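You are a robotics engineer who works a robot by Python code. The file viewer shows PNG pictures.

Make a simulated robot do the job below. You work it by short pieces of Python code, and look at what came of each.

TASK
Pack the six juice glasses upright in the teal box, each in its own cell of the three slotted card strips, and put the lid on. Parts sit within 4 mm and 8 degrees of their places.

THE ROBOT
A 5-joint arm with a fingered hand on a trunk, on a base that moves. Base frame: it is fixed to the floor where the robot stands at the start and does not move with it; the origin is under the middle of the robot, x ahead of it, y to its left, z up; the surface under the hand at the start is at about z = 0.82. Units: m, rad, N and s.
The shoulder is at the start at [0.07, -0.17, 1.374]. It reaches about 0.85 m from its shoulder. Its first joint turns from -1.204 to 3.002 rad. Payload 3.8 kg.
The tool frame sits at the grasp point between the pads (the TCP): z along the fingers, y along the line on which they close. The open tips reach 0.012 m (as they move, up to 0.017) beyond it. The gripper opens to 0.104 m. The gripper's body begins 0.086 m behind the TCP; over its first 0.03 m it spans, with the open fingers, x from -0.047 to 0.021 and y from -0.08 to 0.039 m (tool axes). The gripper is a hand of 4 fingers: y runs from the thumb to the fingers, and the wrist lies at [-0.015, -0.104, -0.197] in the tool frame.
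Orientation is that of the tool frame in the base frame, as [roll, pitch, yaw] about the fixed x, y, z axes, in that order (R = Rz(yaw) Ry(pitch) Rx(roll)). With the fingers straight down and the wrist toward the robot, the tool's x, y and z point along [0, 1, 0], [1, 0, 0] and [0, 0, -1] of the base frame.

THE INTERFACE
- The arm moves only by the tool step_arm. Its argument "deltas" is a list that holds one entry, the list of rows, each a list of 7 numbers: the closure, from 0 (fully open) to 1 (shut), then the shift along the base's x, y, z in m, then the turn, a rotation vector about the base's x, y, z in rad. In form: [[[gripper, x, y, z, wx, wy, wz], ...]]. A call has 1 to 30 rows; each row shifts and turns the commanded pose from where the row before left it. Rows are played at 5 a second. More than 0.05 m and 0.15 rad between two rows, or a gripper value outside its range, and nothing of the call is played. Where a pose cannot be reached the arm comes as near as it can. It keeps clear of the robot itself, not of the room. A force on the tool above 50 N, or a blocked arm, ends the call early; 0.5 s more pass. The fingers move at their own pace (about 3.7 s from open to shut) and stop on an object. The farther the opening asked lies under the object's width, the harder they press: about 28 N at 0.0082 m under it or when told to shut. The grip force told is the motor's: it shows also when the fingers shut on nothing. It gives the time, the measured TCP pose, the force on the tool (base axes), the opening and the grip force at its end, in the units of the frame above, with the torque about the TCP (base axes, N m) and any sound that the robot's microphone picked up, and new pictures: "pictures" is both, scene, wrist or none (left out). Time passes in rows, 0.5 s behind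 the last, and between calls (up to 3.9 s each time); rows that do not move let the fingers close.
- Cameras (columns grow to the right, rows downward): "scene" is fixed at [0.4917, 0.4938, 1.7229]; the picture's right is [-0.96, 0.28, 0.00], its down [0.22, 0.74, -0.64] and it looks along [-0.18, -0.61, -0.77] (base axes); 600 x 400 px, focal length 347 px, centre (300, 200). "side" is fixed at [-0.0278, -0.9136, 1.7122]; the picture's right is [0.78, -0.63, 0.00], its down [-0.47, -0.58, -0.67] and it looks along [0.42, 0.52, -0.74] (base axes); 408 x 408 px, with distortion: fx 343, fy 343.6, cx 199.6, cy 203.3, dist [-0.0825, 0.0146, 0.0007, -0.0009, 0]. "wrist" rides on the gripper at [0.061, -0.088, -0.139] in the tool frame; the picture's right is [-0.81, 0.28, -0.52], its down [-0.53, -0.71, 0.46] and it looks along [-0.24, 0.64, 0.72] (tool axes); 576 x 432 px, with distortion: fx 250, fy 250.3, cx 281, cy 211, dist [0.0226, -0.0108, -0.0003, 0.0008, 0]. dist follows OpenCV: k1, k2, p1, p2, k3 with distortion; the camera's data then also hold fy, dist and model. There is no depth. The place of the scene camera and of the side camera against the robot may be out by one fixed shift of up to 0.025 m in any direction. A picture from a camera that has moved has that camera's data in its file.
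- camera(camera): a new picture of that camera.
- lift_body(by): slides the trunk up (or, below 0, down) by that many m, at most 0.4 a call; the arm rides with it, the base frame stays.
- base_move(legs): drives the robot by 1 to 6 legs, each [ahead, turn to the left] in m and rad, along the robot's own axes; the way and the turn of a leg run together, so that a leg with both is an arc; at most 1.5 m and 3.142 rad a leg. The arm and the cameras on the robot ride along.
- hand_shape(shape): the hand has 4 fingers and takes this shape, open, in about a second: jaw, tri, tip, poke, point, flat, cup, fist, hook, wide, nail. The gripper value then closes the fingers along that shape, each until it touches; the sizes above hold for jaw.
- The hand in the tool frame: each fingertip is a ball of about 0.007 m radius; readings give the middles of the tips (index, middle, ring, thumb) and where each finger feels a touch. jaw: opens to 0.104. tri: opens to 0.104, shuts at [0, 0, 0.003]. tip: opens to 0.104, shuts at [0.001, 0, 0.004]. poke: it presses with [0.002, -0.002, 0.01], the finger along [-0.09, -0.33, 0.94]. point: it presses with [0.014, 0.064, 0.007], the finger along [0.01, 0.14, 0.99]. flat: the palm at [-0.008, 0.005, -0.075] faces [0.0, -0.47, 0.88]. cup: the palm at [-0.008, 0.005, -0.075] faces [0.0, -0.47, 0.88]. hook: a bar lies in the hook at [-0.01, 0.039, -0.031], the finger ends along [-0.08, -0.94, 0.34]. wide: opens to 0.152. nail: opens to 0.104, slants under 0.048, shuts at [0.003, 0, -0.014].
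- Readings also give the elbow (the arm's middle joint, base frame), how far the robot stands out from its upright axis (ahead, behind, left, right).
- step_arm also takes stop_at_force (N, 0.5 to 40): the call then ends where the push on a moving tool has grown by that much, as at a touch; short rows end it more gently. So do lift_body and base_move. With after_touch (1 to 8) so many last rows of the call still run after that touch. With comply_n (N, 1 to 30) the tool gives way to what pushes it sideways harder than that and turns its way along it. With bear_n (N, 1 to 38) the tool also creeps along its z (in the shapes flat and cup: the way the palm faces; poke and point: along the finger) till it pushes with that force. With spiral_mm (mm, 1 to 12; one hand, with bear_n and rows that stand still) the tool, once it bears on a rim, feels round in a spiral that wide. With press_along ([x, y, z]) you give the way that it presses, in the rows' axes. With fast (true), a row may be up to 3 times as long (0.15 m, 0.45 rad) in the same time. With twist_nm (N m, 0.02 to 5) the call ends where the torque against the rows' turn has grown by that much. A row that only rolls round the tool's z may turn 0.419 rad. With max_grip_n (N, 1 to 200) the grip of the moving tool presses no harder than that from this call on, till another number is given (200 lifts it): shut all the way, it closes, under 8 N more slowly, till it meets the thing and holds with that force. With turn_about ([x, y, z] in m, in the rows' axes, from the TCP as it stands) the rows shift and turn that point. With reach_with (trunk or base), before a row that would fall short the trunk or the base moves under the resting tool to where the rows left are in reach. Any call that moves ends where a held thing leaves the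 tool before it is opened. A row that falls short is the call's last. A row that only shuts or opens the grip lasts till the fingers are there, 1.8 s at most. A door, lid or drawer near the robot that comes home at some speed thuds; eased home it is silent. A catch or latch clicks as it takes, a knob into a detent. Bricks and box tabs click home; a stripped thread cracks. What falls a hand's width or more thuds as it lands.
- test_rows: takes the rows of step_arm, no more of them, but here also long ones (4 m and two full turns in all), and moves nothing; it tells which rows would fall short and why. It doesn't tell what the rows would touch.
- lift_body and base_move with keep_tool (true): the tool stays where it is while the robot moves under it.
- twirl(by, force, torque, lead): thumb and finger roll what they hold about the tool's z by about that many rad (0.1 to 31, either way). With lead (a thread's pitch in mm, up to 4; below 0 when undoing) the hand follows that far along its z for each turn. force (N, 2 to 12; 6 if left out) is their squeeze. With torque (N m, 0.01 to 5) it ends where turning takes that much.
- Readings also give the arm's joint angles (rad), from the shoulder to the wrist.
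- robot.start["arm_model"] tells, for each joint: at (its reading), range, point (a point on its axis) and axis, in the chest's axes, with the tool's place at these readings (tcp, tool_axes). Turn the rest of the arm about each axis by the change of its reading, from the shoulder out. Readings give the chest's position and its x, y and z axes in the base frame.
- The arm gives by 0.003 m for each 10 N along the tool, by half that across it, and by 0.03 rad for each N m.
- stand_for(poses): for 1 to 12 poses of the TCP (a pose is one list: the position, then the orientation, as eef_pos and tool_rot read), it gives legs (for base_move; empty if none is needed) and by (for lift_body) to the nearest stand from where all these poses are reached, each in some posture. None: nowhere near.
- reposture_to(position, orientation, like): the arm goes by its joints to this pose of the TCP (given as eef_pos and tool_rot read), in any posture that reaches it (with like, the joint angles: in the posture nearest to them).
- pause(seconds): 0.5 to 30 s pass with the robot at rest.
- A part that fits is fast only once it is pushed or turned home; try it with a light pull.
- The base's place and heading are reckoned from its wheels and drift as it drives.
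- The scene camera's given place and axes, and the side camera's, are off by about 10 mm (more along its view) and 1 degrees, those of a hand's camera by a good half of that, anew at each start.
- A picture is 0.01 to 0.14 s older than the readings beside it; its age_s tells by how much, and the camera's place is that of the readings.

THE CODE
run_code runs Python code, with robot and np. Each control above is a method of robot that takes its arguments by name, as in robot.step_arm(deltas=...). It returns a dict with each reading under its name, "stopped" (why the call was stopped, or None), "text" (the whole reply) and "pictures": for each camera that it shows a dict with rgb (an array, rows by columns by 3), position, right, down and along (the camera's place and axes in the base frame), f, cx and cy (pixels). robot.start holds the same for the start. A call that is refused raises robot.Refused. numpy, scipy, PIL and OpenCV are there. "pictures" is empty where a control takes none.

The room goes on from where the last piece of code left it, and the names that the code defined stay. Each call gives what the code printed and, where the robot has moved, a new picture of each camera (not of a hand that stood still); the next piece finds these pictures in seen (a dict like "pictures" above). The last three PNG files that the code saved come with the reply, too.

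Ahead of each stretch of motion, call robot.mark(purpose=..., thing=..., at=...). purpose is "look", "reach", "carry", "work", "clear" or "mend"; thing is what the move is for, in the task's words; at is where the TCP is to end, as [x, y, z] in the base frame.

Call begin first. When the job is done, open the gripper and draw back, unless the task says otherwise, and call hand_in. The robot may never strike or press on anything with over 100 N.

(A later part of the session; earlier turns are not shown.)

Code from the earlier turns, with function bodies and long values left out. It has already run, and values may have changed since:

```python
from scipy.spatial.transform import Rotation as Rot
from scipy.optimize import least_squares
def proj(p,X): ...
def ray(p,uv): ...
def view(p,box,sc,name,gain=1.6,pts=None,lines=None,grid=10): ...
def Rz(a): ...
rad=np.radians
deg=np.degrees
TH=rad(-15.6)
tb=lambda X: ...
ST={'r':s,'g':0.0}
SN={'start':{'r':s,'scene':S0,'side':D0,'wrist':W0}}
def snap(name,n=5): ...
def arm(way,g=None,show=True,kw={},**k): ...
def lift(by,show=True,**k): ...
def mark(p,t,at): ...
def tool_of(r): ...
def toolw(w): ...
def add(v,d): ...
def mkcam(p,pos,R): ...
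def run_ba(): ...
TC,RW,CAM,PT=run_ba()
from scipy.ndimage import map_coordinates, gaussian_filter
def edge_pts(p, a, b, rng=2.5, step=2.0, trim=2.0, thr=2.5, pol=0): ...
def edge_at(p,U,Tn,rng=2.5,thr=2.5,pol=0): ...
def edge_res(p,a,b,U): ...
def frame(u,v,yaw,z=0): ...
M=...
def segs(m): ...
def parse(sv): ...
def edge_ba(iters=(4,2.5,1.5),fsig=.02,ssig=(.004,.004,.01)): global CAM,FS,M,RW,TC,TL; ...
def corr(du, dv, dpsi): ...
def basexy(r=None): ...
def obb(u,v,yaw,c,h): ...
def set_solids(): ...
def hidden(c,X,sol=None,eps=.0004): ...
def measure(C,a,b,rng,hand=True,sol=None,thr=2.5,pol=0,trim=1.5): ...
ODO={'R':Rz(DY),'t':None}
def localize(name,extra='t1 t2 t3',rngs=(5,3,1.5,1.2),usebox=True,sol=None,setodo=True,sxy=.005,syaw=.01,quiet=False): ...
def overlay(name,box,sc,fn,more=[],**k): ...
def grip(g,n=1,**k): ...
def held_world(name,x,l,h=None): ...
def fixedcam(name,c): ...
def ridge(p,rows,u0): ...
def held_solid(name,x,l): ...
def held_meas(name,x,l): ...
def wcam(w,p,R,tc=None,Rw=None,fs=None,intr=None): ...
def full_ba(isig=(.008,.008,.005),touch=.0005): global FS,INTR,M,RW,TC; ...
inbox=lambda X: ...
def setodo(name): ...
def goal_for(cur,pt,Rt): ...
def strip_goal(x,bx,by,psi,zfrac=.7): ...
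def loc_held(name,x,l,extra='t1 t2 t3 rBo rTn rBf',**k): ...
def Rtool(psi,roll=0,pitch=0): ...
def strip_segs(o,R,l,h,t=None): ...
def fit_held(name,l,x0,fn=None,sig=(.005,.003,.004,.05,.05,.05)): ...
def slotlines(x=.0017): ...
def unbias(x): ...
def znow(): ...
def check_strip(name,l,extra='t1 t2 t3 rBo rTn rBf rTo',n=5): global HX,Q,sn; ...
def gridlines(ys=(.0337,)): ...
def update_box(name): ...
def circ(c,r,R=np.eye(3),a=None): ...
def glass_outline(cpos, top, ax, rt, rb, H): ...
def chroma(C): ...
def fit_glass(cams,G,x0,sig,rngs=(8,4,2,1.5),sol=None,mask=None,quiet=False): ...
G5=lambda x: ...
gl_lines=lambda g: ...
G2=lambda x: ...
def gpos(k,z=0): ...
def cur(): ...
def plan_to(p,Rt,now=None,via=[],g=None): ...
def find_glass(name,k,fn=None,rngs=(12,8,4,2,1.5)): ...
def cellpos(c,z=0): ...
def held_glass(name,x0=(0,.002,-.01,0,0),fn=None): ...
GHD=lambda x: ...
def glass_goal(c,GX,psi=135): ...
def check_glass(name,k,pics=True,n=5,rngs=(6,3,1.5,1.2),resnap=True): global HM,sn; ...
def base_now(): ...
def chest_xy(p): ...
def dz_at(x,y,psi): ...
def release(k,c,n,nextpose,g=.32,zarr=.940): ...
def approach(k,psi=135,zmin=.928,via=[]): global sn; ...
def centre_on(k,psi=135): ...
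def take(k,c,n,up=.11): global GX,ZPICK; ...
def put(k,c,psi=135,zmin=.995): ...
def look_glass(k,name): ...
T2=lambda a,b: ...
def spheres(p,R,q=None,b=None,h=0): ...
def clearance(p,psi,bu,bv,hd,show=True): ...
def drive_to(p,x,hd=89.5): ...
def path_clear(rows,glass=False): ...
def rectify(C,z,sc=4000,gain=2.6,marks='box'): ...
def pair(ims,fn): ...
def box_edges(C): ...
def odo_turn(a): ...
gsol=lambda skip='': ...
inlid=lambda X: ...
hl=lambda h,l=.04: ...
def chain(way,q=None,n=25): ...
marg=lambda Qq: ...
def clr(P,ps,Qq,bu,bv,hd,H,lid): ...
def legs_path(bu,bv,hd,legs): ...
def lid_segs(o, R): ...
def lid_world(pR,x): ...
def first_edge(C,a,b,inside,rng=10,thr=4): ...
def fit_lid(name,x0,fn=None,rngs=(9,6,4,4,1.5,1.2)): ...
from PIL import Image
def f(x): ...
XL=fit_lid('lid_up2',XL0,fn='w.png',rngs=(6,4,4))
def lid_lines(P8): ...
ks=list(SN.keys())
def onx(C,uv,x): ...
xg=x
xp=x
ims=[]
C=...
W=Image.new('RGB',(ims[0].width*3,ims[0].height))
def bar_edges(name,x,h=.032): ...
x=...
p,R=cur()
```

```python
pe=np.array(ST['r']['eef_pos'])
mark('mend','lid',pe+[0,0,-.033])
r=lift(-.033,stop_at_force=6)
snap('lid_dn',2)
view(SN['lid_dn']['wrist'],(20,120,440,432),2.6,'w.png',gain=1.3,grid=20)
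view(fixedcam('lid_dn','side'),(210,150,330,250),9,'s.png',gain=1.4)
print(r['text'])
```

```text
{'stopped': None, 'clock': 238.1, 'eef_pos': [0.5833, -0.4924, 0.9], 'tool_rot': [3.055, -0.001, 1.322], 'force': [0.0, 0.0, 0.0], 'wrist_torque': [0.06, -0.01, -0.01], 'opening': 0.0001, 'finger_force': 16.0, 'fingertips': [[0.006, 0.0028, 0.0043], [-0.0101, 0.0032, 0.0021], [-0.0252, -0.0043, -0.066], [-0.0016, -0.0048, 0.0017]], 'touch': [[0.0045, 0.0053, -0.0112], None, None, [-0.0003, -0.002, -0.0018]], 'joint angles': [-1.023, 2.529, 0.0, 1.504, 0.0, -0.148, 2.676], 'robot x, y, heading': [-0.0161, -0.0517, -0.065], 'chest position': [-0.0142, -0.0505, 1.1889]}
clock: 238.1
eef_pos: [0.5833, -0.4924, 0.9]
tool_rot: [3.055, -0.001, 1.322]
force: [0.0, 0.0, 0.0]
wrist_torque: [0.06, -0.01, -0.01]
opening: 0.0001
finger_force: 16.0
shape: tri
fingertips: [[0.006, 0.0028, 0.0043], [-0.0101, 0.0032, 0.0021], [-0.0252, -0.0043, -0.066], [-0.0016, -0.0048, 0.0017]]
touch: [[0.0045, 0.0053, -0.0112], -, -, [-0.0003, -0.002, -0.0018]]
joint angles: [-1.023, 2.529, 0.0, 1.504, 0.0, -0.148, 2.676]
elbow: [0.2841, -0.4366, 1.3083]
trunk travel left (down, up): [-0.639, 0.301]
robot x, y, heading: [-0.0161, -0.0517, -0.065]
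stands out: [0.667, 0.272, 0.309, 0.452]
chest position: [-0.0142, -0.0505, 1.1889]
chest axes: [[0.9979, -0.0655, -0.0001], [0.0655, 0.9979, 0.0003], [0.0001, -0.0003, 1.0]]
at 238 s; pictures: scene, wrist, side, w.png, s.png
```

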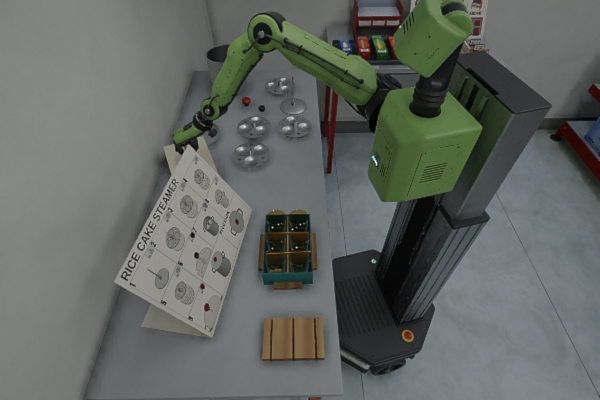

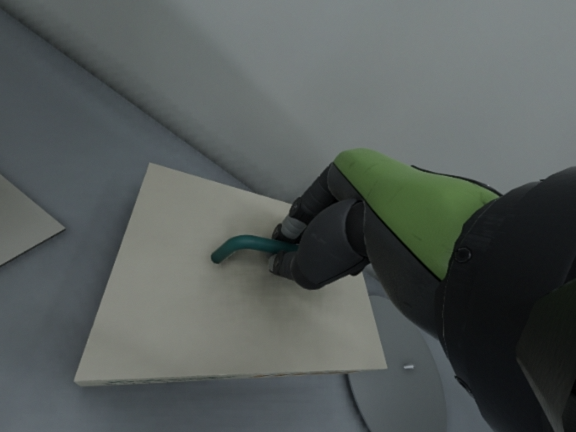

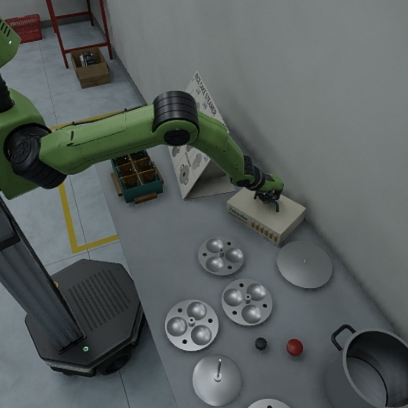

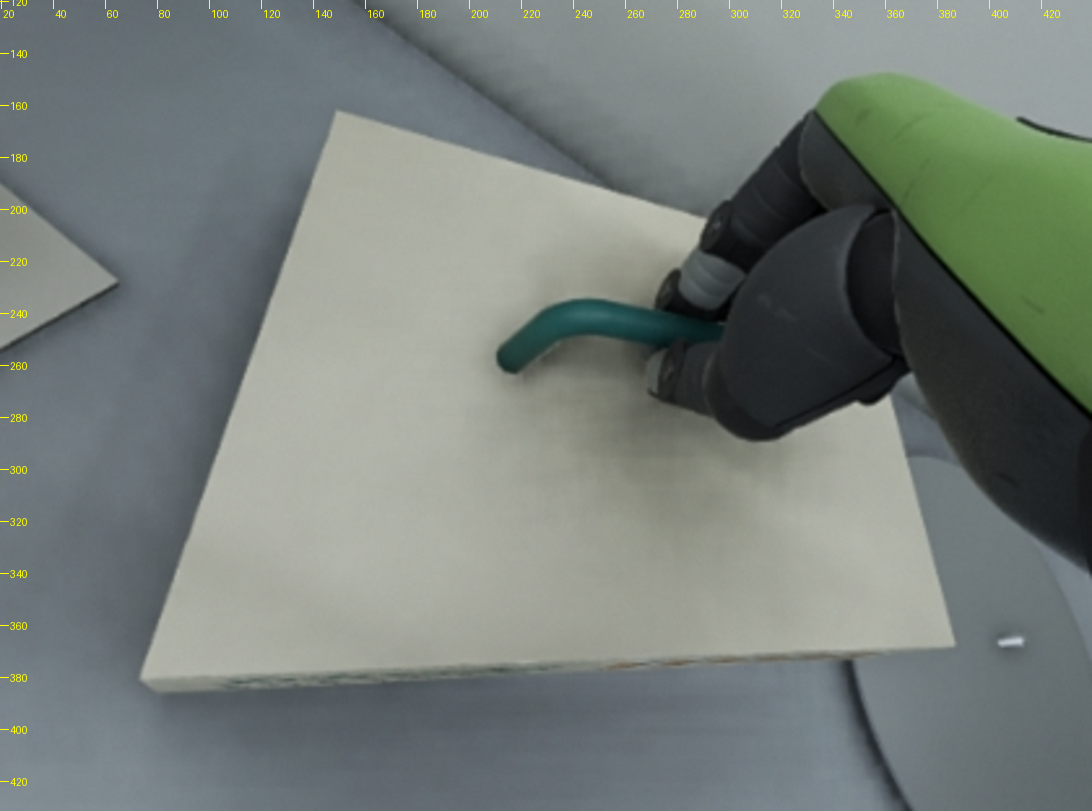

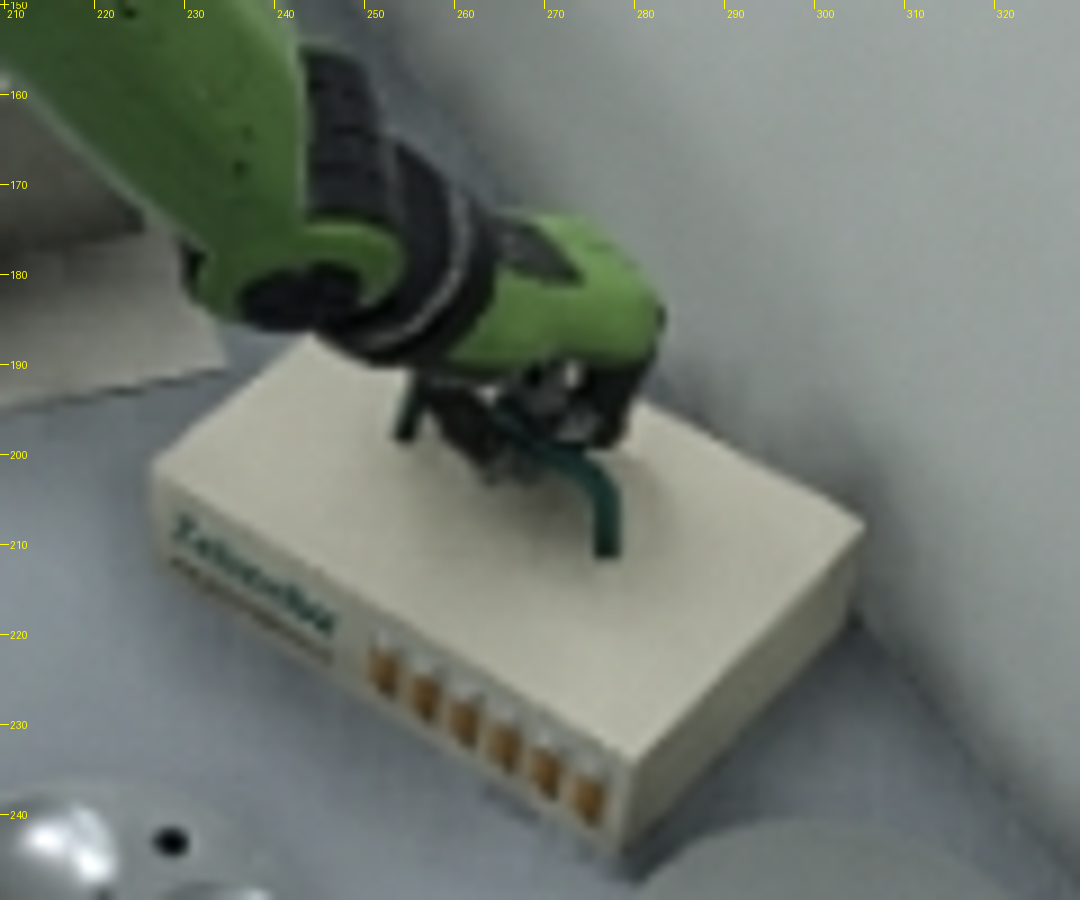

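```python
def lid_from_corners(name,U,x0):
    C=wcam(SN[name]['wrist'],np.zeros(3),np.eye(3)); l,w=M['dl'],M['dw']
    def f(x):
        Rl=Rot.from_rotvec(x[3:]).as_matrix()
        return (proj(C,[x[:3]+Rl@[a*l,b*w,0] for a,b in ((1,1),(1,-1),(-1,-1))])-np.array(U)).ravel()
    return least_squares(f,x0).x
def lid_report(pR,x):
    P8,Rl=lid_world(pR,x); T=np.array([tb(p) for p in P8]); ax=tb(Rl[:,1])
    print('lid top centre',T[4:].mean(0),'bottom centre',T[:4].mean(0),'yaw',deg(np.arctan2(ax[1],ax[0])).round(2),'tilt',deg(tb(Rl[:,2])[:2]).round(2),'bottom z',T[:4,2]); return P8,Rl
x=lid_from_corners('lid_dn',[[149,162],[73,380.5],[387,367.5]],[0,0,.028,.08,0,-.35])
xd=fit_lid('lid_dn',x,rngs=(4,4))
P8,Rl=lid_report(cur(),xd); print(np.array([tb(p) for p in P8[:4]]), tb(cur()[0]))
print(bar_edges('lid_dn',xd), 'bar',xd[:3]+Rot.from_rotvec(xd[3:]).apply([0,0,-.0328]))
```

```text
T+y:26:-0.0/0.1 T-y:38:-0.1/0.3 T+x:40:-0.1/0.2 T-x:22:-0.0/0.1
lid in tool [-0.005   0.0021  0.0234] [  3.9   -3.15 -19.83] bar [-0.003   0.0038 -0.0065]
lid top centre [ 0.6997 -0.2977  0.8769] bottom centre [ 0.7015 -0.3012  0.8218] yaw 22.98 tilt [ 1.88 -3.59] bottom z [0.8147 0.8138 0.829  0.8298]
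[[ 0.7276 -0.1735  0.8147]
 [ 0.5917 -0.2311  0.8138]
 [ 0.6755 -0.4289  0.829 ]
 [ 0.8114 -0.3712  0.8298]] [ 0.6953 -0.293   0.9   ]
(array([-0.0333,  0.0093]), array([0.0002, 0.0002])) bar [-0.0028  0.004  -0.0093]
at 238 s; pictures: none, as the robot has not moved
```

```python
def unt(u,v,z): return np.array([np.cos(TH)*u-np.sin(TH)*v,np.sin(TH)*u+np.cos(TH)*v,z])
def tobase(p): return ODO['R'].T@(p-ODO['t'])
pt=unt(.7015,-.3012,.9085)
mark('mend','lid',tobase(pt))
grip(0.66)
snap('lid_rel',2)
x=fit_lid('lid_rel',[-.008,.004,.029,.087,0,-.34],fn='w.png',rngs=(12,9,6,4,4))
P8,Rl=lid_report(cur(),x); xr=x
```

```text
{'stopped': None, 'clock': 239.4, 'eef_pos': [0.5835, -0.4924, 0.8998], 'tool_rot': [3.055, 0.0, 1.322], 'force': [0.1, 0.0, -0.2], 'mean force': [0.1, -0.16, -0.36], 'wrist_torque': [0.01, -0.01, 0.0], 'opening': 0.0357, 'finger_force': 0.1, 'fingertips': [[0.0073, 0.0243, 0.0038], [-0.008, 0.0246, 0.0041], [-0.0245, -0.0068, -0.0559], [0.0001, -0.024, 0.0029]], 'joint angles': [-1.025, 2.529, 0.0, 1.504, 0.0, -0.15, 2.676], "joints allow a turn about the tool's z of": [0.0, 0.0], 'robot x, y, heading': [-0.0161, -0.0517, -0.065], 'chest position': [-0.0142, -0.0504, 1.1889]}
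T+y:25:-0.0/0.1 T-y:34:-0.1/0.5 T+x:40:-0.0/0.3 T-x:23:0.0/0.1
lid in tool [-0.006 -0.001  0.03 ] [  4.7    0.78 -17.6 ] bar [-0.006   0.0015  0.0001]
lid top centre [ 0.6975 -0.2989  0.8698] bottom centre [ 0.6977 -0.2988  0.8146] yaw 20.9 tilt [0.21 0.07] bottom z [0.8148 0.8143 0.8143 0.8149]
at 239 s; pictures: scene, wrist, side, w.png
```

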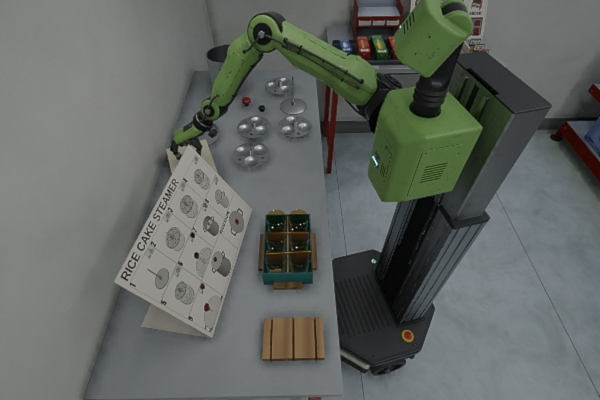

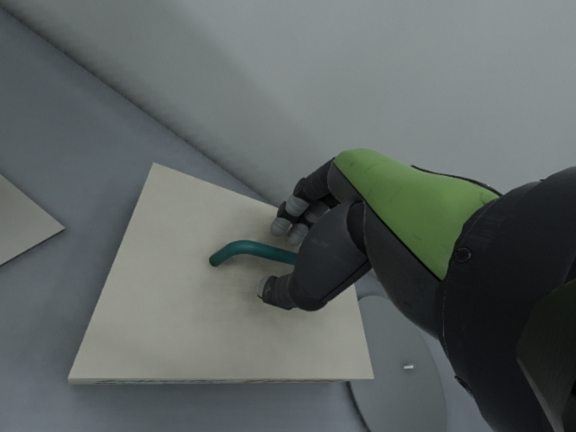

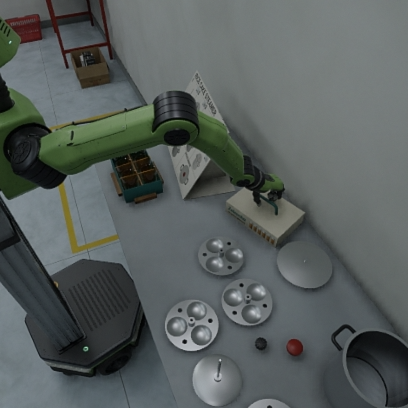

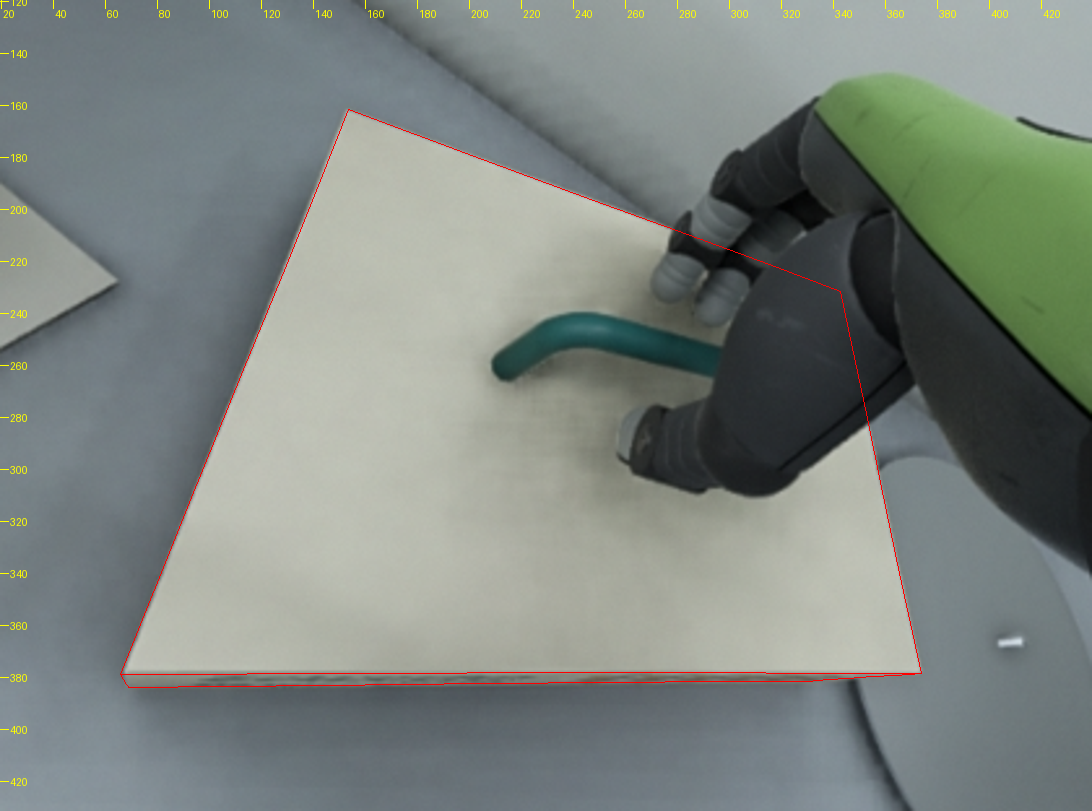

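```python
pt=unt(.6975,-.2985,.908)
way,tilt,ze,rows=plan_to(pt,Rtool(20.9,0),g=.74); print(way,tilt,ze)
r=arm(way,R1=tilt,g=.72)
snap('lid_pre2',3)
p,R=cur(); P8,Rl=lid_world(tool_of(SN['lid_rel']['r']),xr)
pe,Re=tool_of(ST['r']); x0=np.r_[Re.T@(P8[4:].mean(0)-pe),Rot.from_matrix(Re.T@Rl).as_rotvec()]
x=fit_lid('lid_pre2',x0,fn='w.png',rngs=(6,4,4)); xp2=x
lid_report(cur(),x); print(tb(cur()[0]))
```

```text
rows 4 end [ 0.6248 -0.4061 -0.1912] [-0.8343  2.4799  1.3511  0.3384  2.3829] z range 0.901 0.9977 0.9977
[(np.float64(0.6248376845570596), np.float64(-0.40611041778104523), np.float64(7.095247308893996))] [-0.0005 -0.0023 -0.    ] 0.996488258924611
rows 4 end [ 0.6248 -0.4061 -0.1912] [-0.8343  2.4799  1.3511  0.3384  2.3829] z range 0.901 0.9977 0.9977
{'stopped': None, 'clock': 241.0, 'eef_pos': [0.584, -0.4966, 0.9968], 'tool_rot': [-3.14, 0.002, 1.625], 'force': [0.1, 0.2, 0.4], 'wrist_torque': [0.0, -0.02, 0.05], 'opening': 0.028, 'finger_force': 0.1, 'fingertips': [[0.0094, 0.0228, 0.0047], [-0.0081, 0.0221, 0.0046], [-0.0243, -0.0072, -0.0542], [-0.0002, -0.022, 0.003]], 'joint angles': [-0.836, 2.485, 0.0, 1.346, 0.0, 0.342, 2.391], "joints allow a turn about the tool's z of": [0.0, 0.0], 'robot x, y, heading': [-0.0161, -0.0517, -0.065], 'chest position': [-0.0144, -0.0504, 1.1889]}
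chest-frame tcp [ 0.6261 -0.4056 -0.1901] psi 6.91 tilt [-0.02 -0.09] err mm [1.2 0.5 1.1] None
T+y:28:-0.0/0.1 T-y:39:0.0/0.2 T+x:40:-0.0/0.2 T-x:28:0.0/0.1
lid in tool [ 0.0009 -0.0014  0.1272] [-0.2  -0.07 -0.18] bar [ 0.001  -0.0015  0.0972]
lid top centre [ 0.6955 -0.2967  0.8696] bottom centre [ 0.6957 -0.2969  0.8144] yaw 20.83 tilt [ 0.17 -0.13] bottom z [0.8142 0.8139 0.8146 0.8149]
[ 0.6973 -0.2968  0.9968]
at 241 s; pictures: scene, wrist, side, w.png
```

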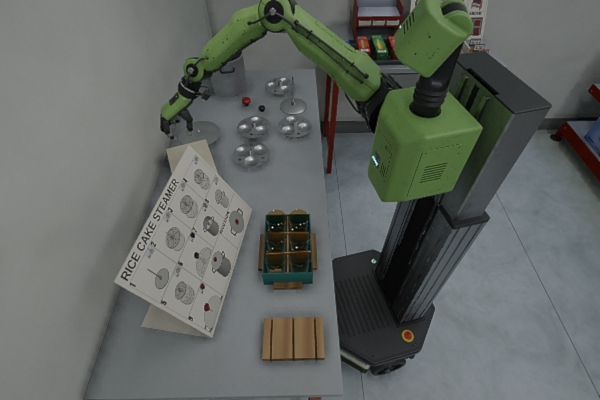

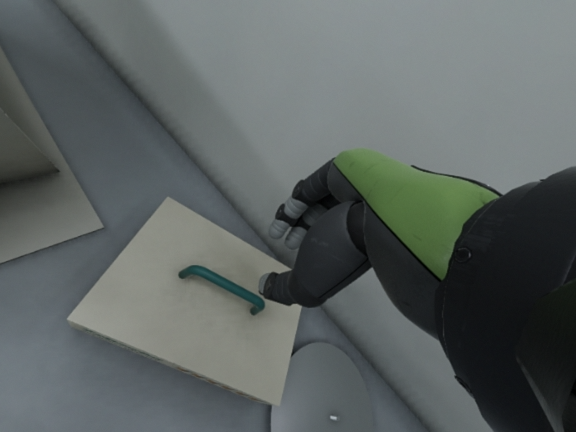

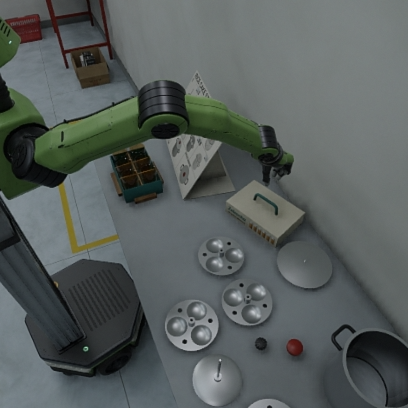

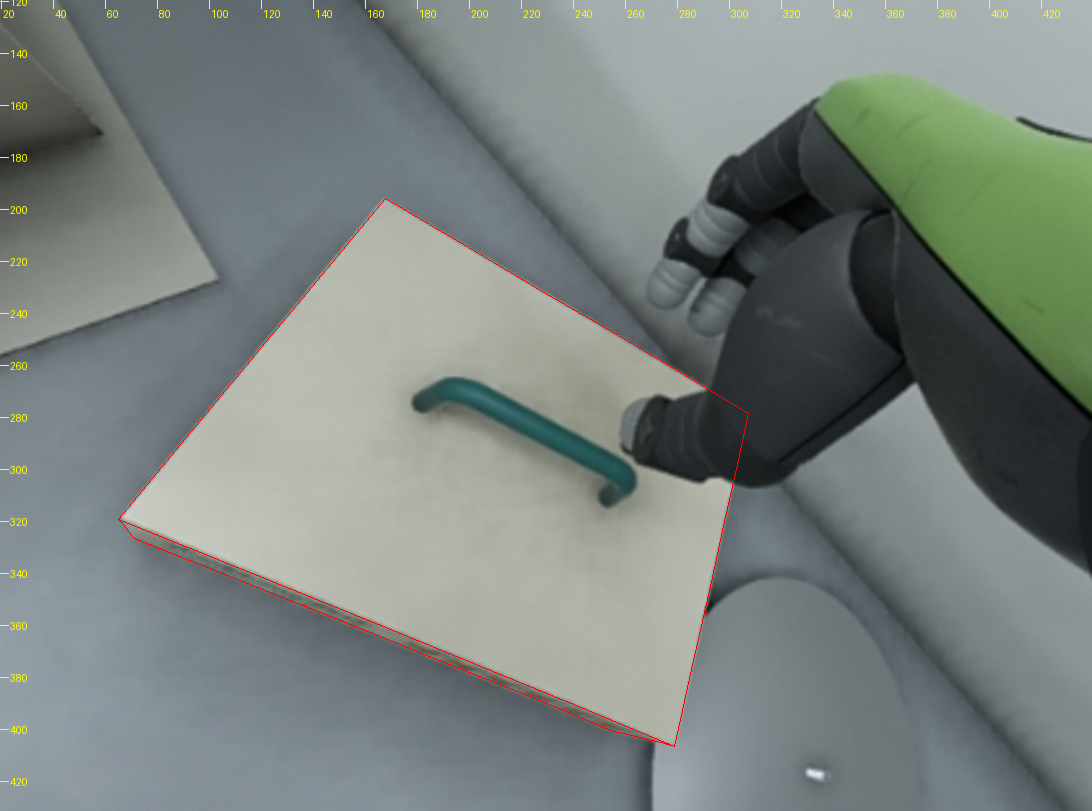

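```python
r=lift(-.0888)
r=grip(1.0,max_grip_n=6)
snap('lid_grip2',2)
x=fit_lid('lid_grip2',xp2-[0,0,.0888,0,0,0],fn='w.png',rngs=(9,6,4,4)); xg2=x
lid_report(cur(),x); print('bar',x[:3]+Rot.from_rotvec(x[3:]).apply([0,0,-.0328]))
view(SN['lid_grip2']['wrist'],(200,190,330,320),7,'t.png',gain=2.0,grid=20)
```

```text
{'stopped': None, 'clock': 242.6, 'eef_pos': [0.5846, -0.4969, 0.908], 'tool_rot': [-3.14, 0.002, 1.625], 'force': [-0.2, -0.3, 0.1], 'wrist_torque': [-0.03, 0.0, 0.03], 'opening': 0.028, 'finger_force': 0.1, 'fingertips': [[0.0094, 0.0228, 0.0047], [-0.0081, 0.0221, 0.0046], [-0.0243, -0.0072, -0.0542], [-0.0002, -0.022, 0.003]], 'joint angles': [-0.836, 2.489, 0.0, 1.34, 0.0, 0.347, 2.393], 'robot x, y, heading': [-0.0161, -0.0517, -0.065], 'chest position': [-0.0149, -0.051, 1.097]}
{'stopped': None, 'clock': 244.9, 'eef_pos': [0.5842, -0.4973, 0.9091], 'tool_rot': [-3.14, 0.0, 1.627], 'force': [-0.4, 0.7, 1.2], 'mean force': [-0.02, -0.02, 0.2], 'wrist_torque': [-0.07, 0.01, -0.01], 'opening': 0.0046, 'finger_force': 6.3, 'fingertips': [[0.0091, 0.0084, 0.005], [-0.0091, 0.0089, 0.0033], [-0.025, -0.0055, -0.0655], [0.0001, -0.0115, 0.0033]], 'touch': [[0.0096, 0.0032, 0.0041], [-0.0091, 0.0035, 0.0033], None, [0.0002, -0.0055, 0.0036]], 'joint angles': [-0.834, 2.485, 0.0, 1.344, 0.0, 0.347, 2.389], "joints allow a turn about the tool's z of": [0.0, 0.0], 'robot x, y, heading': [-0.0161, -0.0517, -0.065], 'chest position': [-0.0147, -0.0513, 1.0969]}
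T+y:21:-0.0/0.1 T-y:40:-0.0/0.2 T+x:40:-0.0/0.2 T-x:30:0.0/0.1
lid in tool [0.0009 0.001  0.0374] [-0.46  0.03 -0.02] bar [0.0009 0.0008 0.0074]
lid top centre [ 0.6982 -0.2962  0.8717] bottom centre [ 0.6986 -0.2961  0.8165] yaw 20.78 tilt [0.33 0.16] bottom z [0.8171 0.8161 0.816  0.8169]
bar [0.0009 0.0008 0.0046]
at 245 s; pictures: scene, wrist, side, w.png, t.png
```

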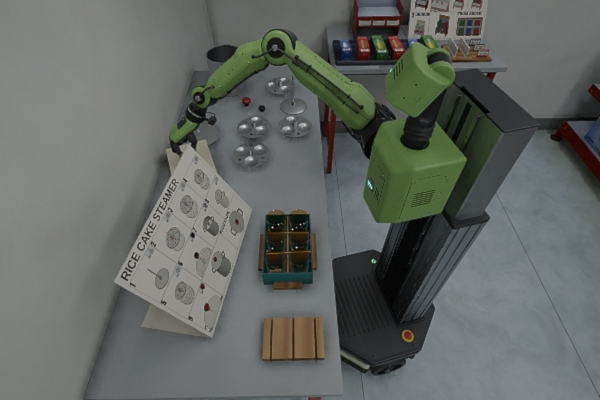

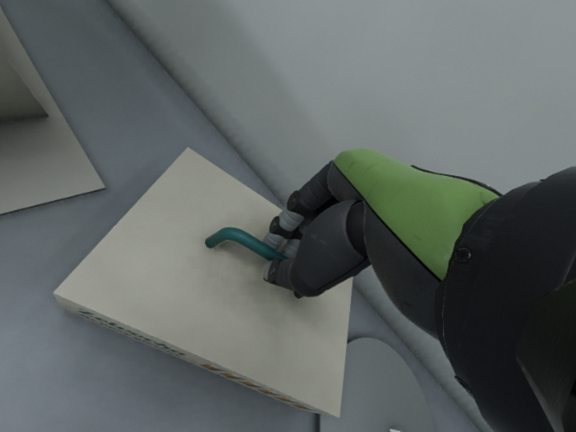

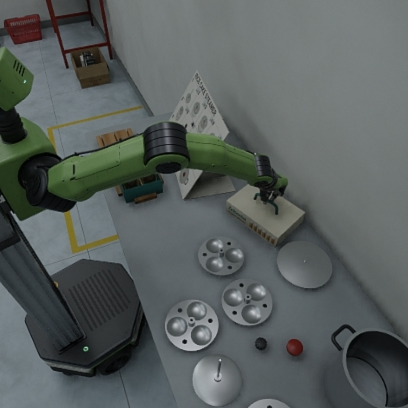

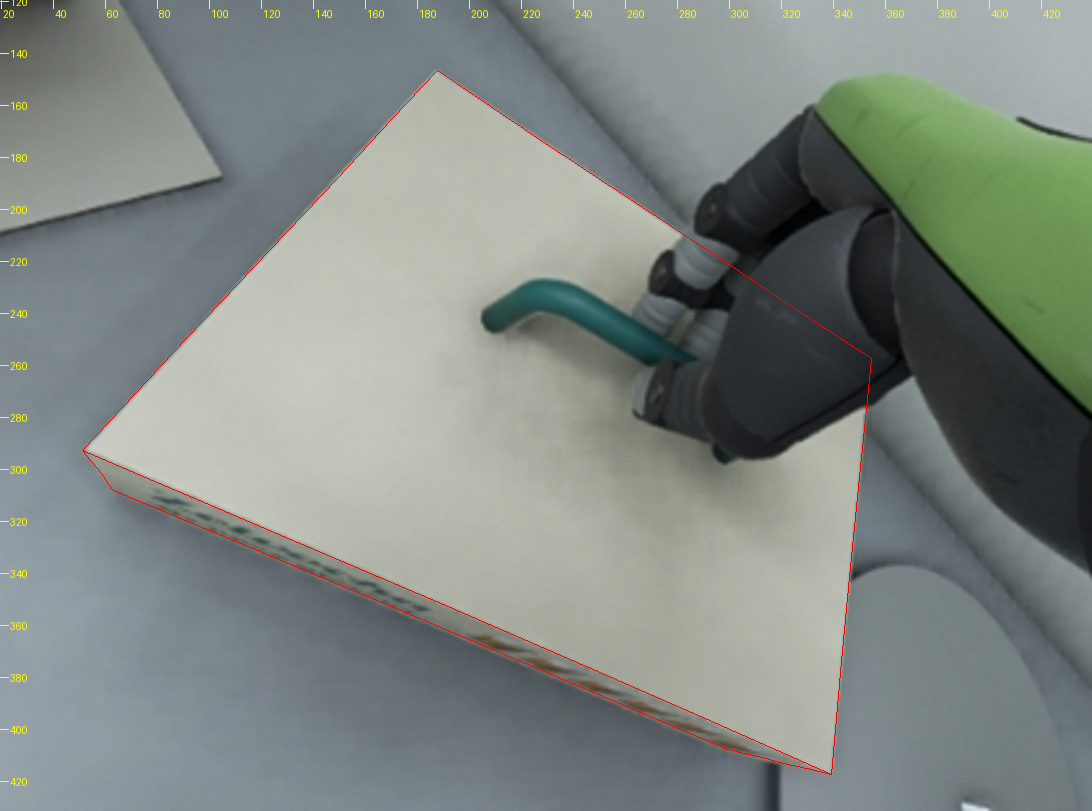

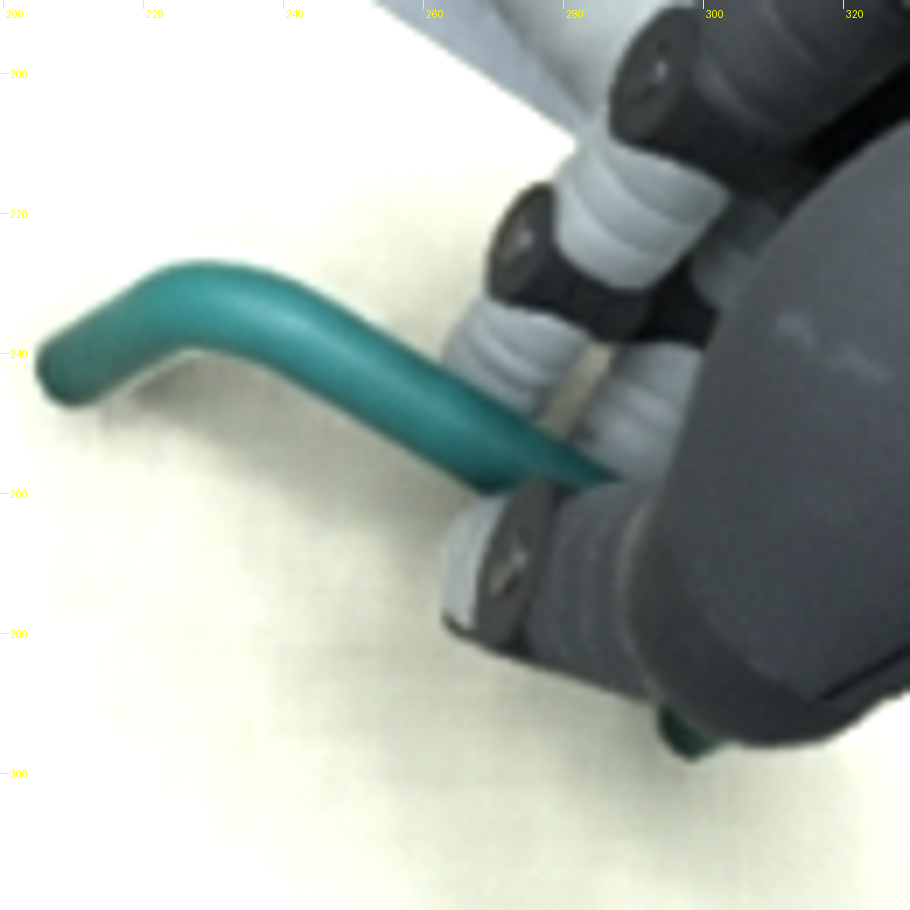

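```python
mark('carry','lid',tobase(unt(.3535,.0506,.952)))
r=lift(.025)
snap('lid_up3',2)
x=fit_lid('lid_up3',xg2,fn='w.png',rngs=(9,6,4,4)); xu3=x
lid_report(cur(),x); print('bar',(x[:3]+Rot.from_rotvec(x[3:]).apply([0,0,-.0328]))*1e3,(xg2[:3]+Rot.from_rotvec(xg2[3:]).apply([0,0,-.0328]))*1e3)
print(base_now())
```

```text
{'stopped': None, 'clock': 245.9, 'eef_pos': [0.584, -0.4972, 0.9323], 'tool_rot': [-3.14, 0.0, 1.627], 'force': [-1.2, -0.1, 0.0], 'wrist_torque': [-0.01, -0.02, -0.01], 'opening': 0.0046, 'finger_force': 6.3, 'fingertips': [[0.0091, 0.0084, 0.005], [-0.0091, 0.0089, 0.0033], [-0.025, -0.0055, -0.0655], [0.0001, -0.0115, 0.0033]], 'touch': [[0.0089, 0.0027, 0.0031], [-0.0093, 0.004, 0.0035], None, [0.0003, -0.0069, 0.0037]], 'joint angles': [-0.834, 2.487, 0.0, 1.344, 0.0, 0.347, 2.391], 'robot x, y, heading': [-0.0161, -0.0517, -0.065], 'chest position': [-0.0144, -0.0521, 1.1219]}
T+y:21:-0.0/0.1 T-y:40:-0.0/0.2 T+x:40:-0.0/0.2 T-x:30:0.0/0.1
lid in tool [0.002  0.0017 0.0372] [-1.73  2.26  0.27] bar [0.0008 0.0008 0.0073]
lid top centre [ 0.6982 -0.2949  0.8951] bottom centre [ 0.699  -0.2923  0.8399] yaw 20.46 tilt [0.74 2.69] bottom z [0.8463 0.8421 0.8336 0.8378]
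bar [0.6967 0.6826 4.4744] [0.8724 0.7598 4.5624]
(array([-0.0161, -0.051 ,  0.    ]), np.float64(-0.03169331391143301))
at 246 s; pictures: scene, wrist, side, w.png
```

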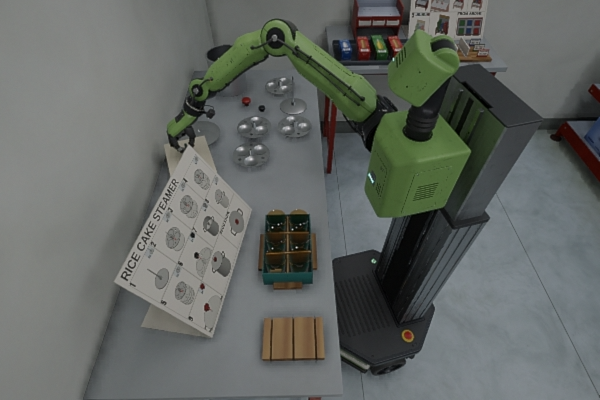

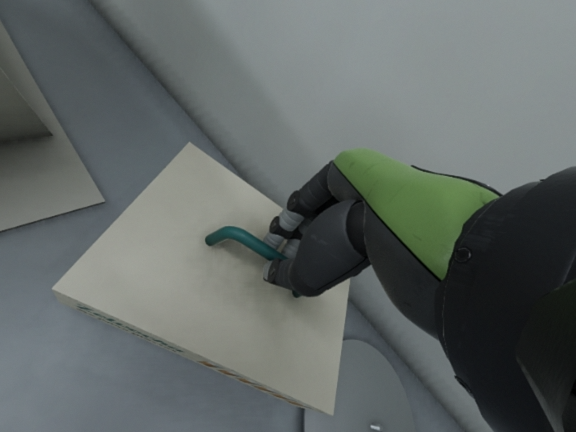

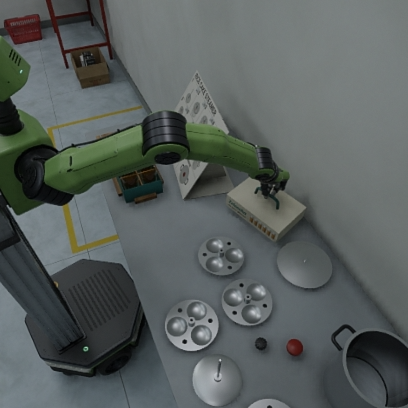

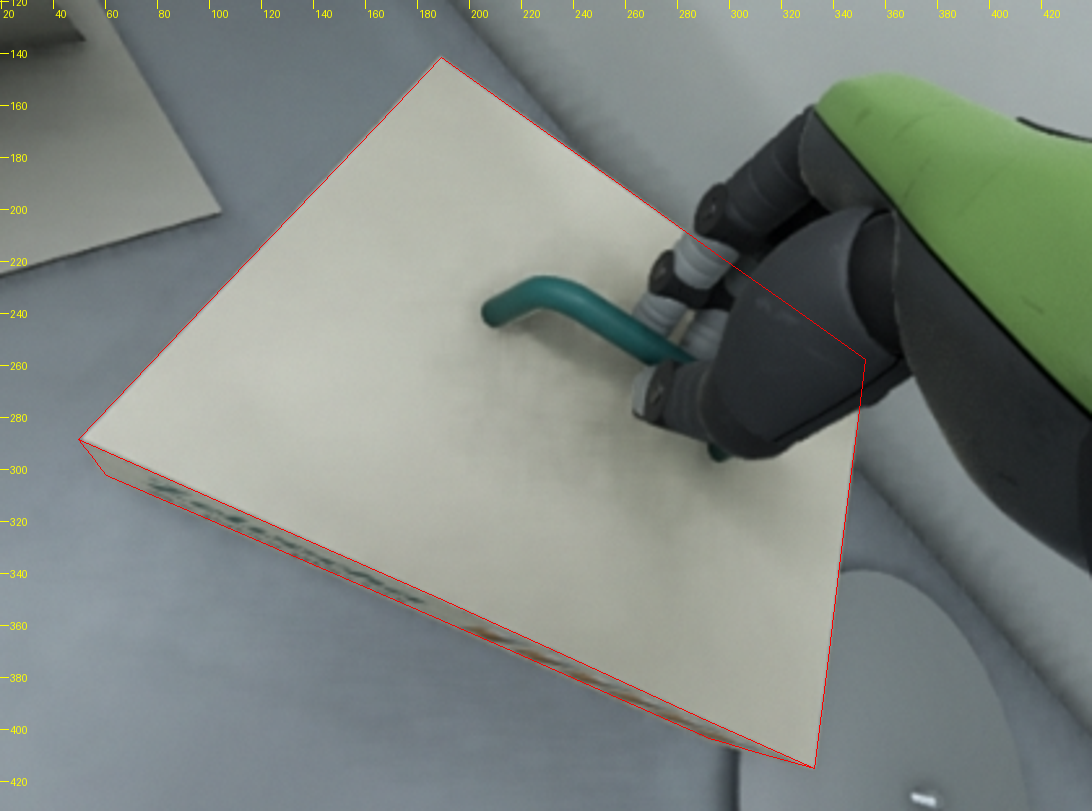

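```python
snap('lid_up4',2); x=fit_lid('lid_up4',xu3,rngs=(4,4))
b,h=base_now(); bu,bv=tb(b)[:2]; hd=deg(h-TH); print(bu,bv,hd)
box=np.array([M['bu'],M['bv']])
for hf in (80,90,100):
  for s in (0.3,.35,.4):
    o=legs_path(bu,bv,hd,[(-s,hf-hd)])[-1]; d=Rz(-rad(hf))[:2,:2]@(box-np.array(o[:2])); r_=dz_at(d[0],d[1],180-hf)
    print('arc',hf,s,d,None if r_ is None else (round(r_[0],3),r_[1],round(marg(r_[1]),2)))
for x_ in (.3,.34,.385,.42):
  for y_ in (-.36,-.42,-.48):
    r_=dz_at(x_,y_,90); print(x_,y_,None if r_ is None else (round(r_[0],3),r_[1],round(marg(r_[1]),2)))
for way in ([(.42,-.42,5),(.36,-.25,90)],[(.45,-.42,30),(.36,-.25,90)],[(.45,-.40,45),(.36,-.25,90)],[(.36,-.25,90)],[(.45,-.42,40),(.385,-.36,90)],[(.45,-.42,40),(.34,-.36,90)]):
    ch=chain(way)
    for H in (1.35,1.42,1.48):
        A=np.array([clr(P,ps,Q,bu,bv,hd,H,True) for P,ps,Q,e in ch]); P,ps,Q,e=ch[-1]
        B=np.array([clr(P,ps,Q,*o,H,True) for o in legs_path(bu,bv,hd,[(0,90-hd),(-.28,0)])])
        print(way,H,'arm',A.min(0).round(3),A[:,3].max().round(3),'base',B.min(0).round(3),max(c[3] for c in ch)<1e-4)
```

```text
T+y:21:-0.0/0.1 T-y:40:-0.0/0.2 T+x:40:-0.0/0.2 T-x:30:0.0/0.1
lid in tool [0.002  0.0017 0.0372] [-1.73  2.26  0.27] bar [0.0008 0.0008 0.0073]
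-0.0018171934419248254 -0.053407161592403087 13.784106874091629
arc 80 0.3 [ 0.4017 -0.4868] None
arc 80 0.35 [ 0.4413 -0.5126] (np.float64(0.215), array([-1.0842,  2.2373,  0.7649,  1.6599,  0.6574]), np.float64(0.07))
arc 80 0.4 [ 0.4809 -0.5384] None
arc 90 0.3 [ 0.3231 -0.5271] None
arc 90 0.35 [ 0.3596 -0.5558] None
arc 90 0.4 [ 0.3961 -0.5844] None
arc 100 0.3 [ 0.2397 -0.5542] None
arc 100 0.35 [ 0.2729 -0.5853] None
arc 100 0.4 [ 0.3061 -0.6163] None
0.3 -0.36 None
0.3 -0.42 None
0.3 -0.48 None
0.34 -0.36 (np.float64(0.411), array([-1.1313,  2.0852,  1.6762,  0.6577,  0.6634]), np.float64(0.02))
0.34 -0.42 None
0.34 -0.48 None
0.385 -0.36 (np.float64(0.368), array([-1.0408,  2.162 ,  1.6183,  0.7632,  0.7722]), np.float64(0.11))
0.385 -0.42 (np.float64(0.37), array([-1.0981,  2.1147,  1.4062,  0.9445,  0.7046]), np.float64(0.05))
0.385 -0.48 (np.float64(0.352), array([-1.1337,  2.083 ,  1.1739,  1.1589,  0.6604]), np.float64(0.02))
0.42 -0.36 (np.float64(0.323), array([-0.9568,  2.2239,  1.5614,  0.8691,  0.8643]), np.float64(0.2))
0.42 -0.42 (np.float64(0.326), array([-1.0247,  2.1746,  1.3459,  1.0447,  0.7905]), np.float64(0.13))
0.42 -0.48 (np.float64(0.302), array([-1.0635,  2.1438,  1.101 ,  1.268 ,  0.7459]), np.float64(0.09))
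[(0.42, -0.42, 5), (0.36, -0.25, 90)] 1.35 arm [0.018 0.023 0.103 0.953] 1.147 base [0.002 0.25  0.254 1.016] True
[(0.42, -0.42, 5), (0.36, -0.25, 90)] 1.42 arm [0.042 0.023 0.103 1.023] 1.217 base [0.014 0.25  0.254 1.086] True
[(0.42, -0.42, 5), (0.36, -0.25, 90)] 1.48 arm [0.061 0.023 0.103 1.083] 1.277 base [0.044 0.25  0.254 1.146] True
[(0.45, -0.42, 30), (0.36, -0.25, 90)] 1.35 arm [0.018 0.02  0.101 0.988] 1.156 base [0.002 0.25  0.254 1.016] True
[(0.45, -0.42, 30), (0.36, -0.25, 90)] 1.42 arm [0.039 0.02  0.101 1.058] 1.226 base [0.014 0.25  0.254 1.086] True
[(0.45, -0.42, 30), (0.36, -0.25, 90)] 1.48 arm [0.059 0.02  0.101 1.118] 1.286 base [0.044 0.25  0.254 1.146] True
[(0.45, -0.4, 45), (0.36, -0.25, 90)] 1.35 arm [0.017 0.02  0.1   1.   ] 1.16 base [0.002 0.25  0.254 1.016] True
[(0.45, -0.4, 45), (0.36, -0.25, 90)] 1.42 arm [0.039 0.02  0.1   1.07 ] 1.23 base [0.014 0.25  0.254 1.086] True
[(0.45, -0.4, 45), (0.36, -0.25, 90)] 1.48 arm [0.058 0.02  0.1   1.13 ] 1.29 base [0.044 0.25  0.254 1.146] True
[(0.36, -0.25, 90)] 1.35 arm [0.006 0.023 0.103 1.016] 1.165 base [0.002 0.25  0.254 1.016] True
[(0.36, -0.25, 90)] 1.42 arm [0.027 0.023 0.103 1.086] 1.235 base [0.014 0.25  0.254 1.086] True
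[(0.36, -0.25, 90)] 1.48 arm [0.042 0.023 0.103 1.146] 1.295 base [0.044 0.25  0.254 1.146] True
[(0.45, -0.42, 40), (0.385, -0.36, 90)] 1.35 arm [0.049 0.02  0.101 0.982] 1.159 base [0.    0.159 0.111 0.982] True
[(0.45, -0.42, 40), (0.385, -0.36, 90)] 1.42 arm [0.049 0.02  0.101 1.052] 1.229 base [0.001 0.159 0.111 1.052] True
[(0.45, -0.42, 40), (0.385, -0.36, 90)] 1.48 arm [0.073 0.02  0.101 1.112] 1.289 base [0.    0.159 0.111 1.112] True
[(0.45, -0.42, 40), (0.34, -0.36, 90)] 1.35 arm [0.049 0.02  0.021 0.939] 1.159 base [0.002 0.187 0.021 0.939] True
[(0.45, -0.42, 40), (0.34, -0.36, 90)] 1.42 arm [0.049 0.02  0.021 1.009] 1.229 base [0.001 0.187 0.021 1.009] True
[(0.45, -0.42, 40), (0.34, -0.36, 90)] 1.48 arm [0.073 0.02  0.021 1.069] 1.289 base [0.002 0.187 0.021 1.069] True
at 246 s; pictures: none, as the robot has not moved
```

```python
for end in ((.36,-.25,90),(.34,-.22,90),(.36,-.2,90),(.38,-.2,90),(.36,-.22,100),(.4,-.22,90)):
    ch=chain([(.45,-.39,45),end]); H=1.47
    A=np.array([clr(P,ps,Q,bu,bv,hd,H,True) for P,ps,Q,e in ch]); P,ps,Q,e=ch[-1]
    B=np.array([clr(P,ps,Q,*o,H,True) for o in legs_path(bu,bv,hd,[(0,90-hd),(-.28,0)])])
    print(end,'arm',A.min(0).round(3),'base',B.min(0).round(3),max(c[3] for c in ch)<1e-4)
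r=lift(.35)
snap('lid_up5',2); x=fit_lid('lid_up5',xu3,fn='w.png',rngs=(9,6,4,4)); xu5=x
print('bar',(x[:3]+Rot.from_rotvec(x[3:]).apply([0,0,-.0328]))*1e3)
```

```text
(0.36, -0.25, 90) arm [0.054 0.02  0.1   1.123] base [0.039 0.25  0.254 1.136] True
(0.34, -0.22, 90) arm [0.055 0.02  0.1   1.119] base [0.072 0.254 0.282 1.147] True
(0.36, -0.2, 90) arm [0.047 0.02  0.1   1.129] base [0.101 0.28  0.186 1.216] True
(0.38, -0.2, 90) arm [0.043 0.02  0.1   1.131] base [0.136 0.268 0.127 1.286] True
(0.36, -0.22, 100) arm [0.049 0.02  0.1   1.13 ] base [0.079 0.265 0.166 1.189] True
(0.4, -0.22, 90) arm [0.04  0.02  0.1   1.131] base [0.116 0.24  0.141 1.279] True
{'stopped': None, 'clock': 250.2, 'eef_pos': [0.5847, -0.4963, 1.2831], 'tool_rot': [-3.14, 0.0, 1.627], 'force': [-0.7, -0.1, -0.2], 'wrist_torque': [0.01, 0.01, 0.03], 'opening': 0.0046, 'finger_force': 5.9, 'fingertips': [[0.0088, 0.008, 0.0042], [-0.0091, 0.0089, 0.0033], [-0.0253, -0.0039, -0.0656], [0.0001, -0.0115, 0.0033]], 'touch': [[0.0074, 0.0028, 0.0028], [-0.0086, 0.003, 0.004], None, [0.0006, -0.0057, 0.0031]], 'joint angles': [-0.834, 2.485, 0.0, 1.346, 0.0, 0.346, 2.389], 'robot x, y, heading': [-0.0161, -0.0517, -0.065], 'chest position': [-0.0139, -0.0519, 1.4722]}
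T+y:21:-0.0/0.1 T-y:40:-0.0/0.2 T+x:40:-0.0/0.2 T-x:30:0.0/0.1
lid in tool [0.0016 0.0016 0.0373] [-1.57  1.79  0.71] bar [0.0007 0.0008 0.0073]
bar [0.5716 0.7156 4.5481]
at 250 s; pictures: scene, wrist, side, w.png
```

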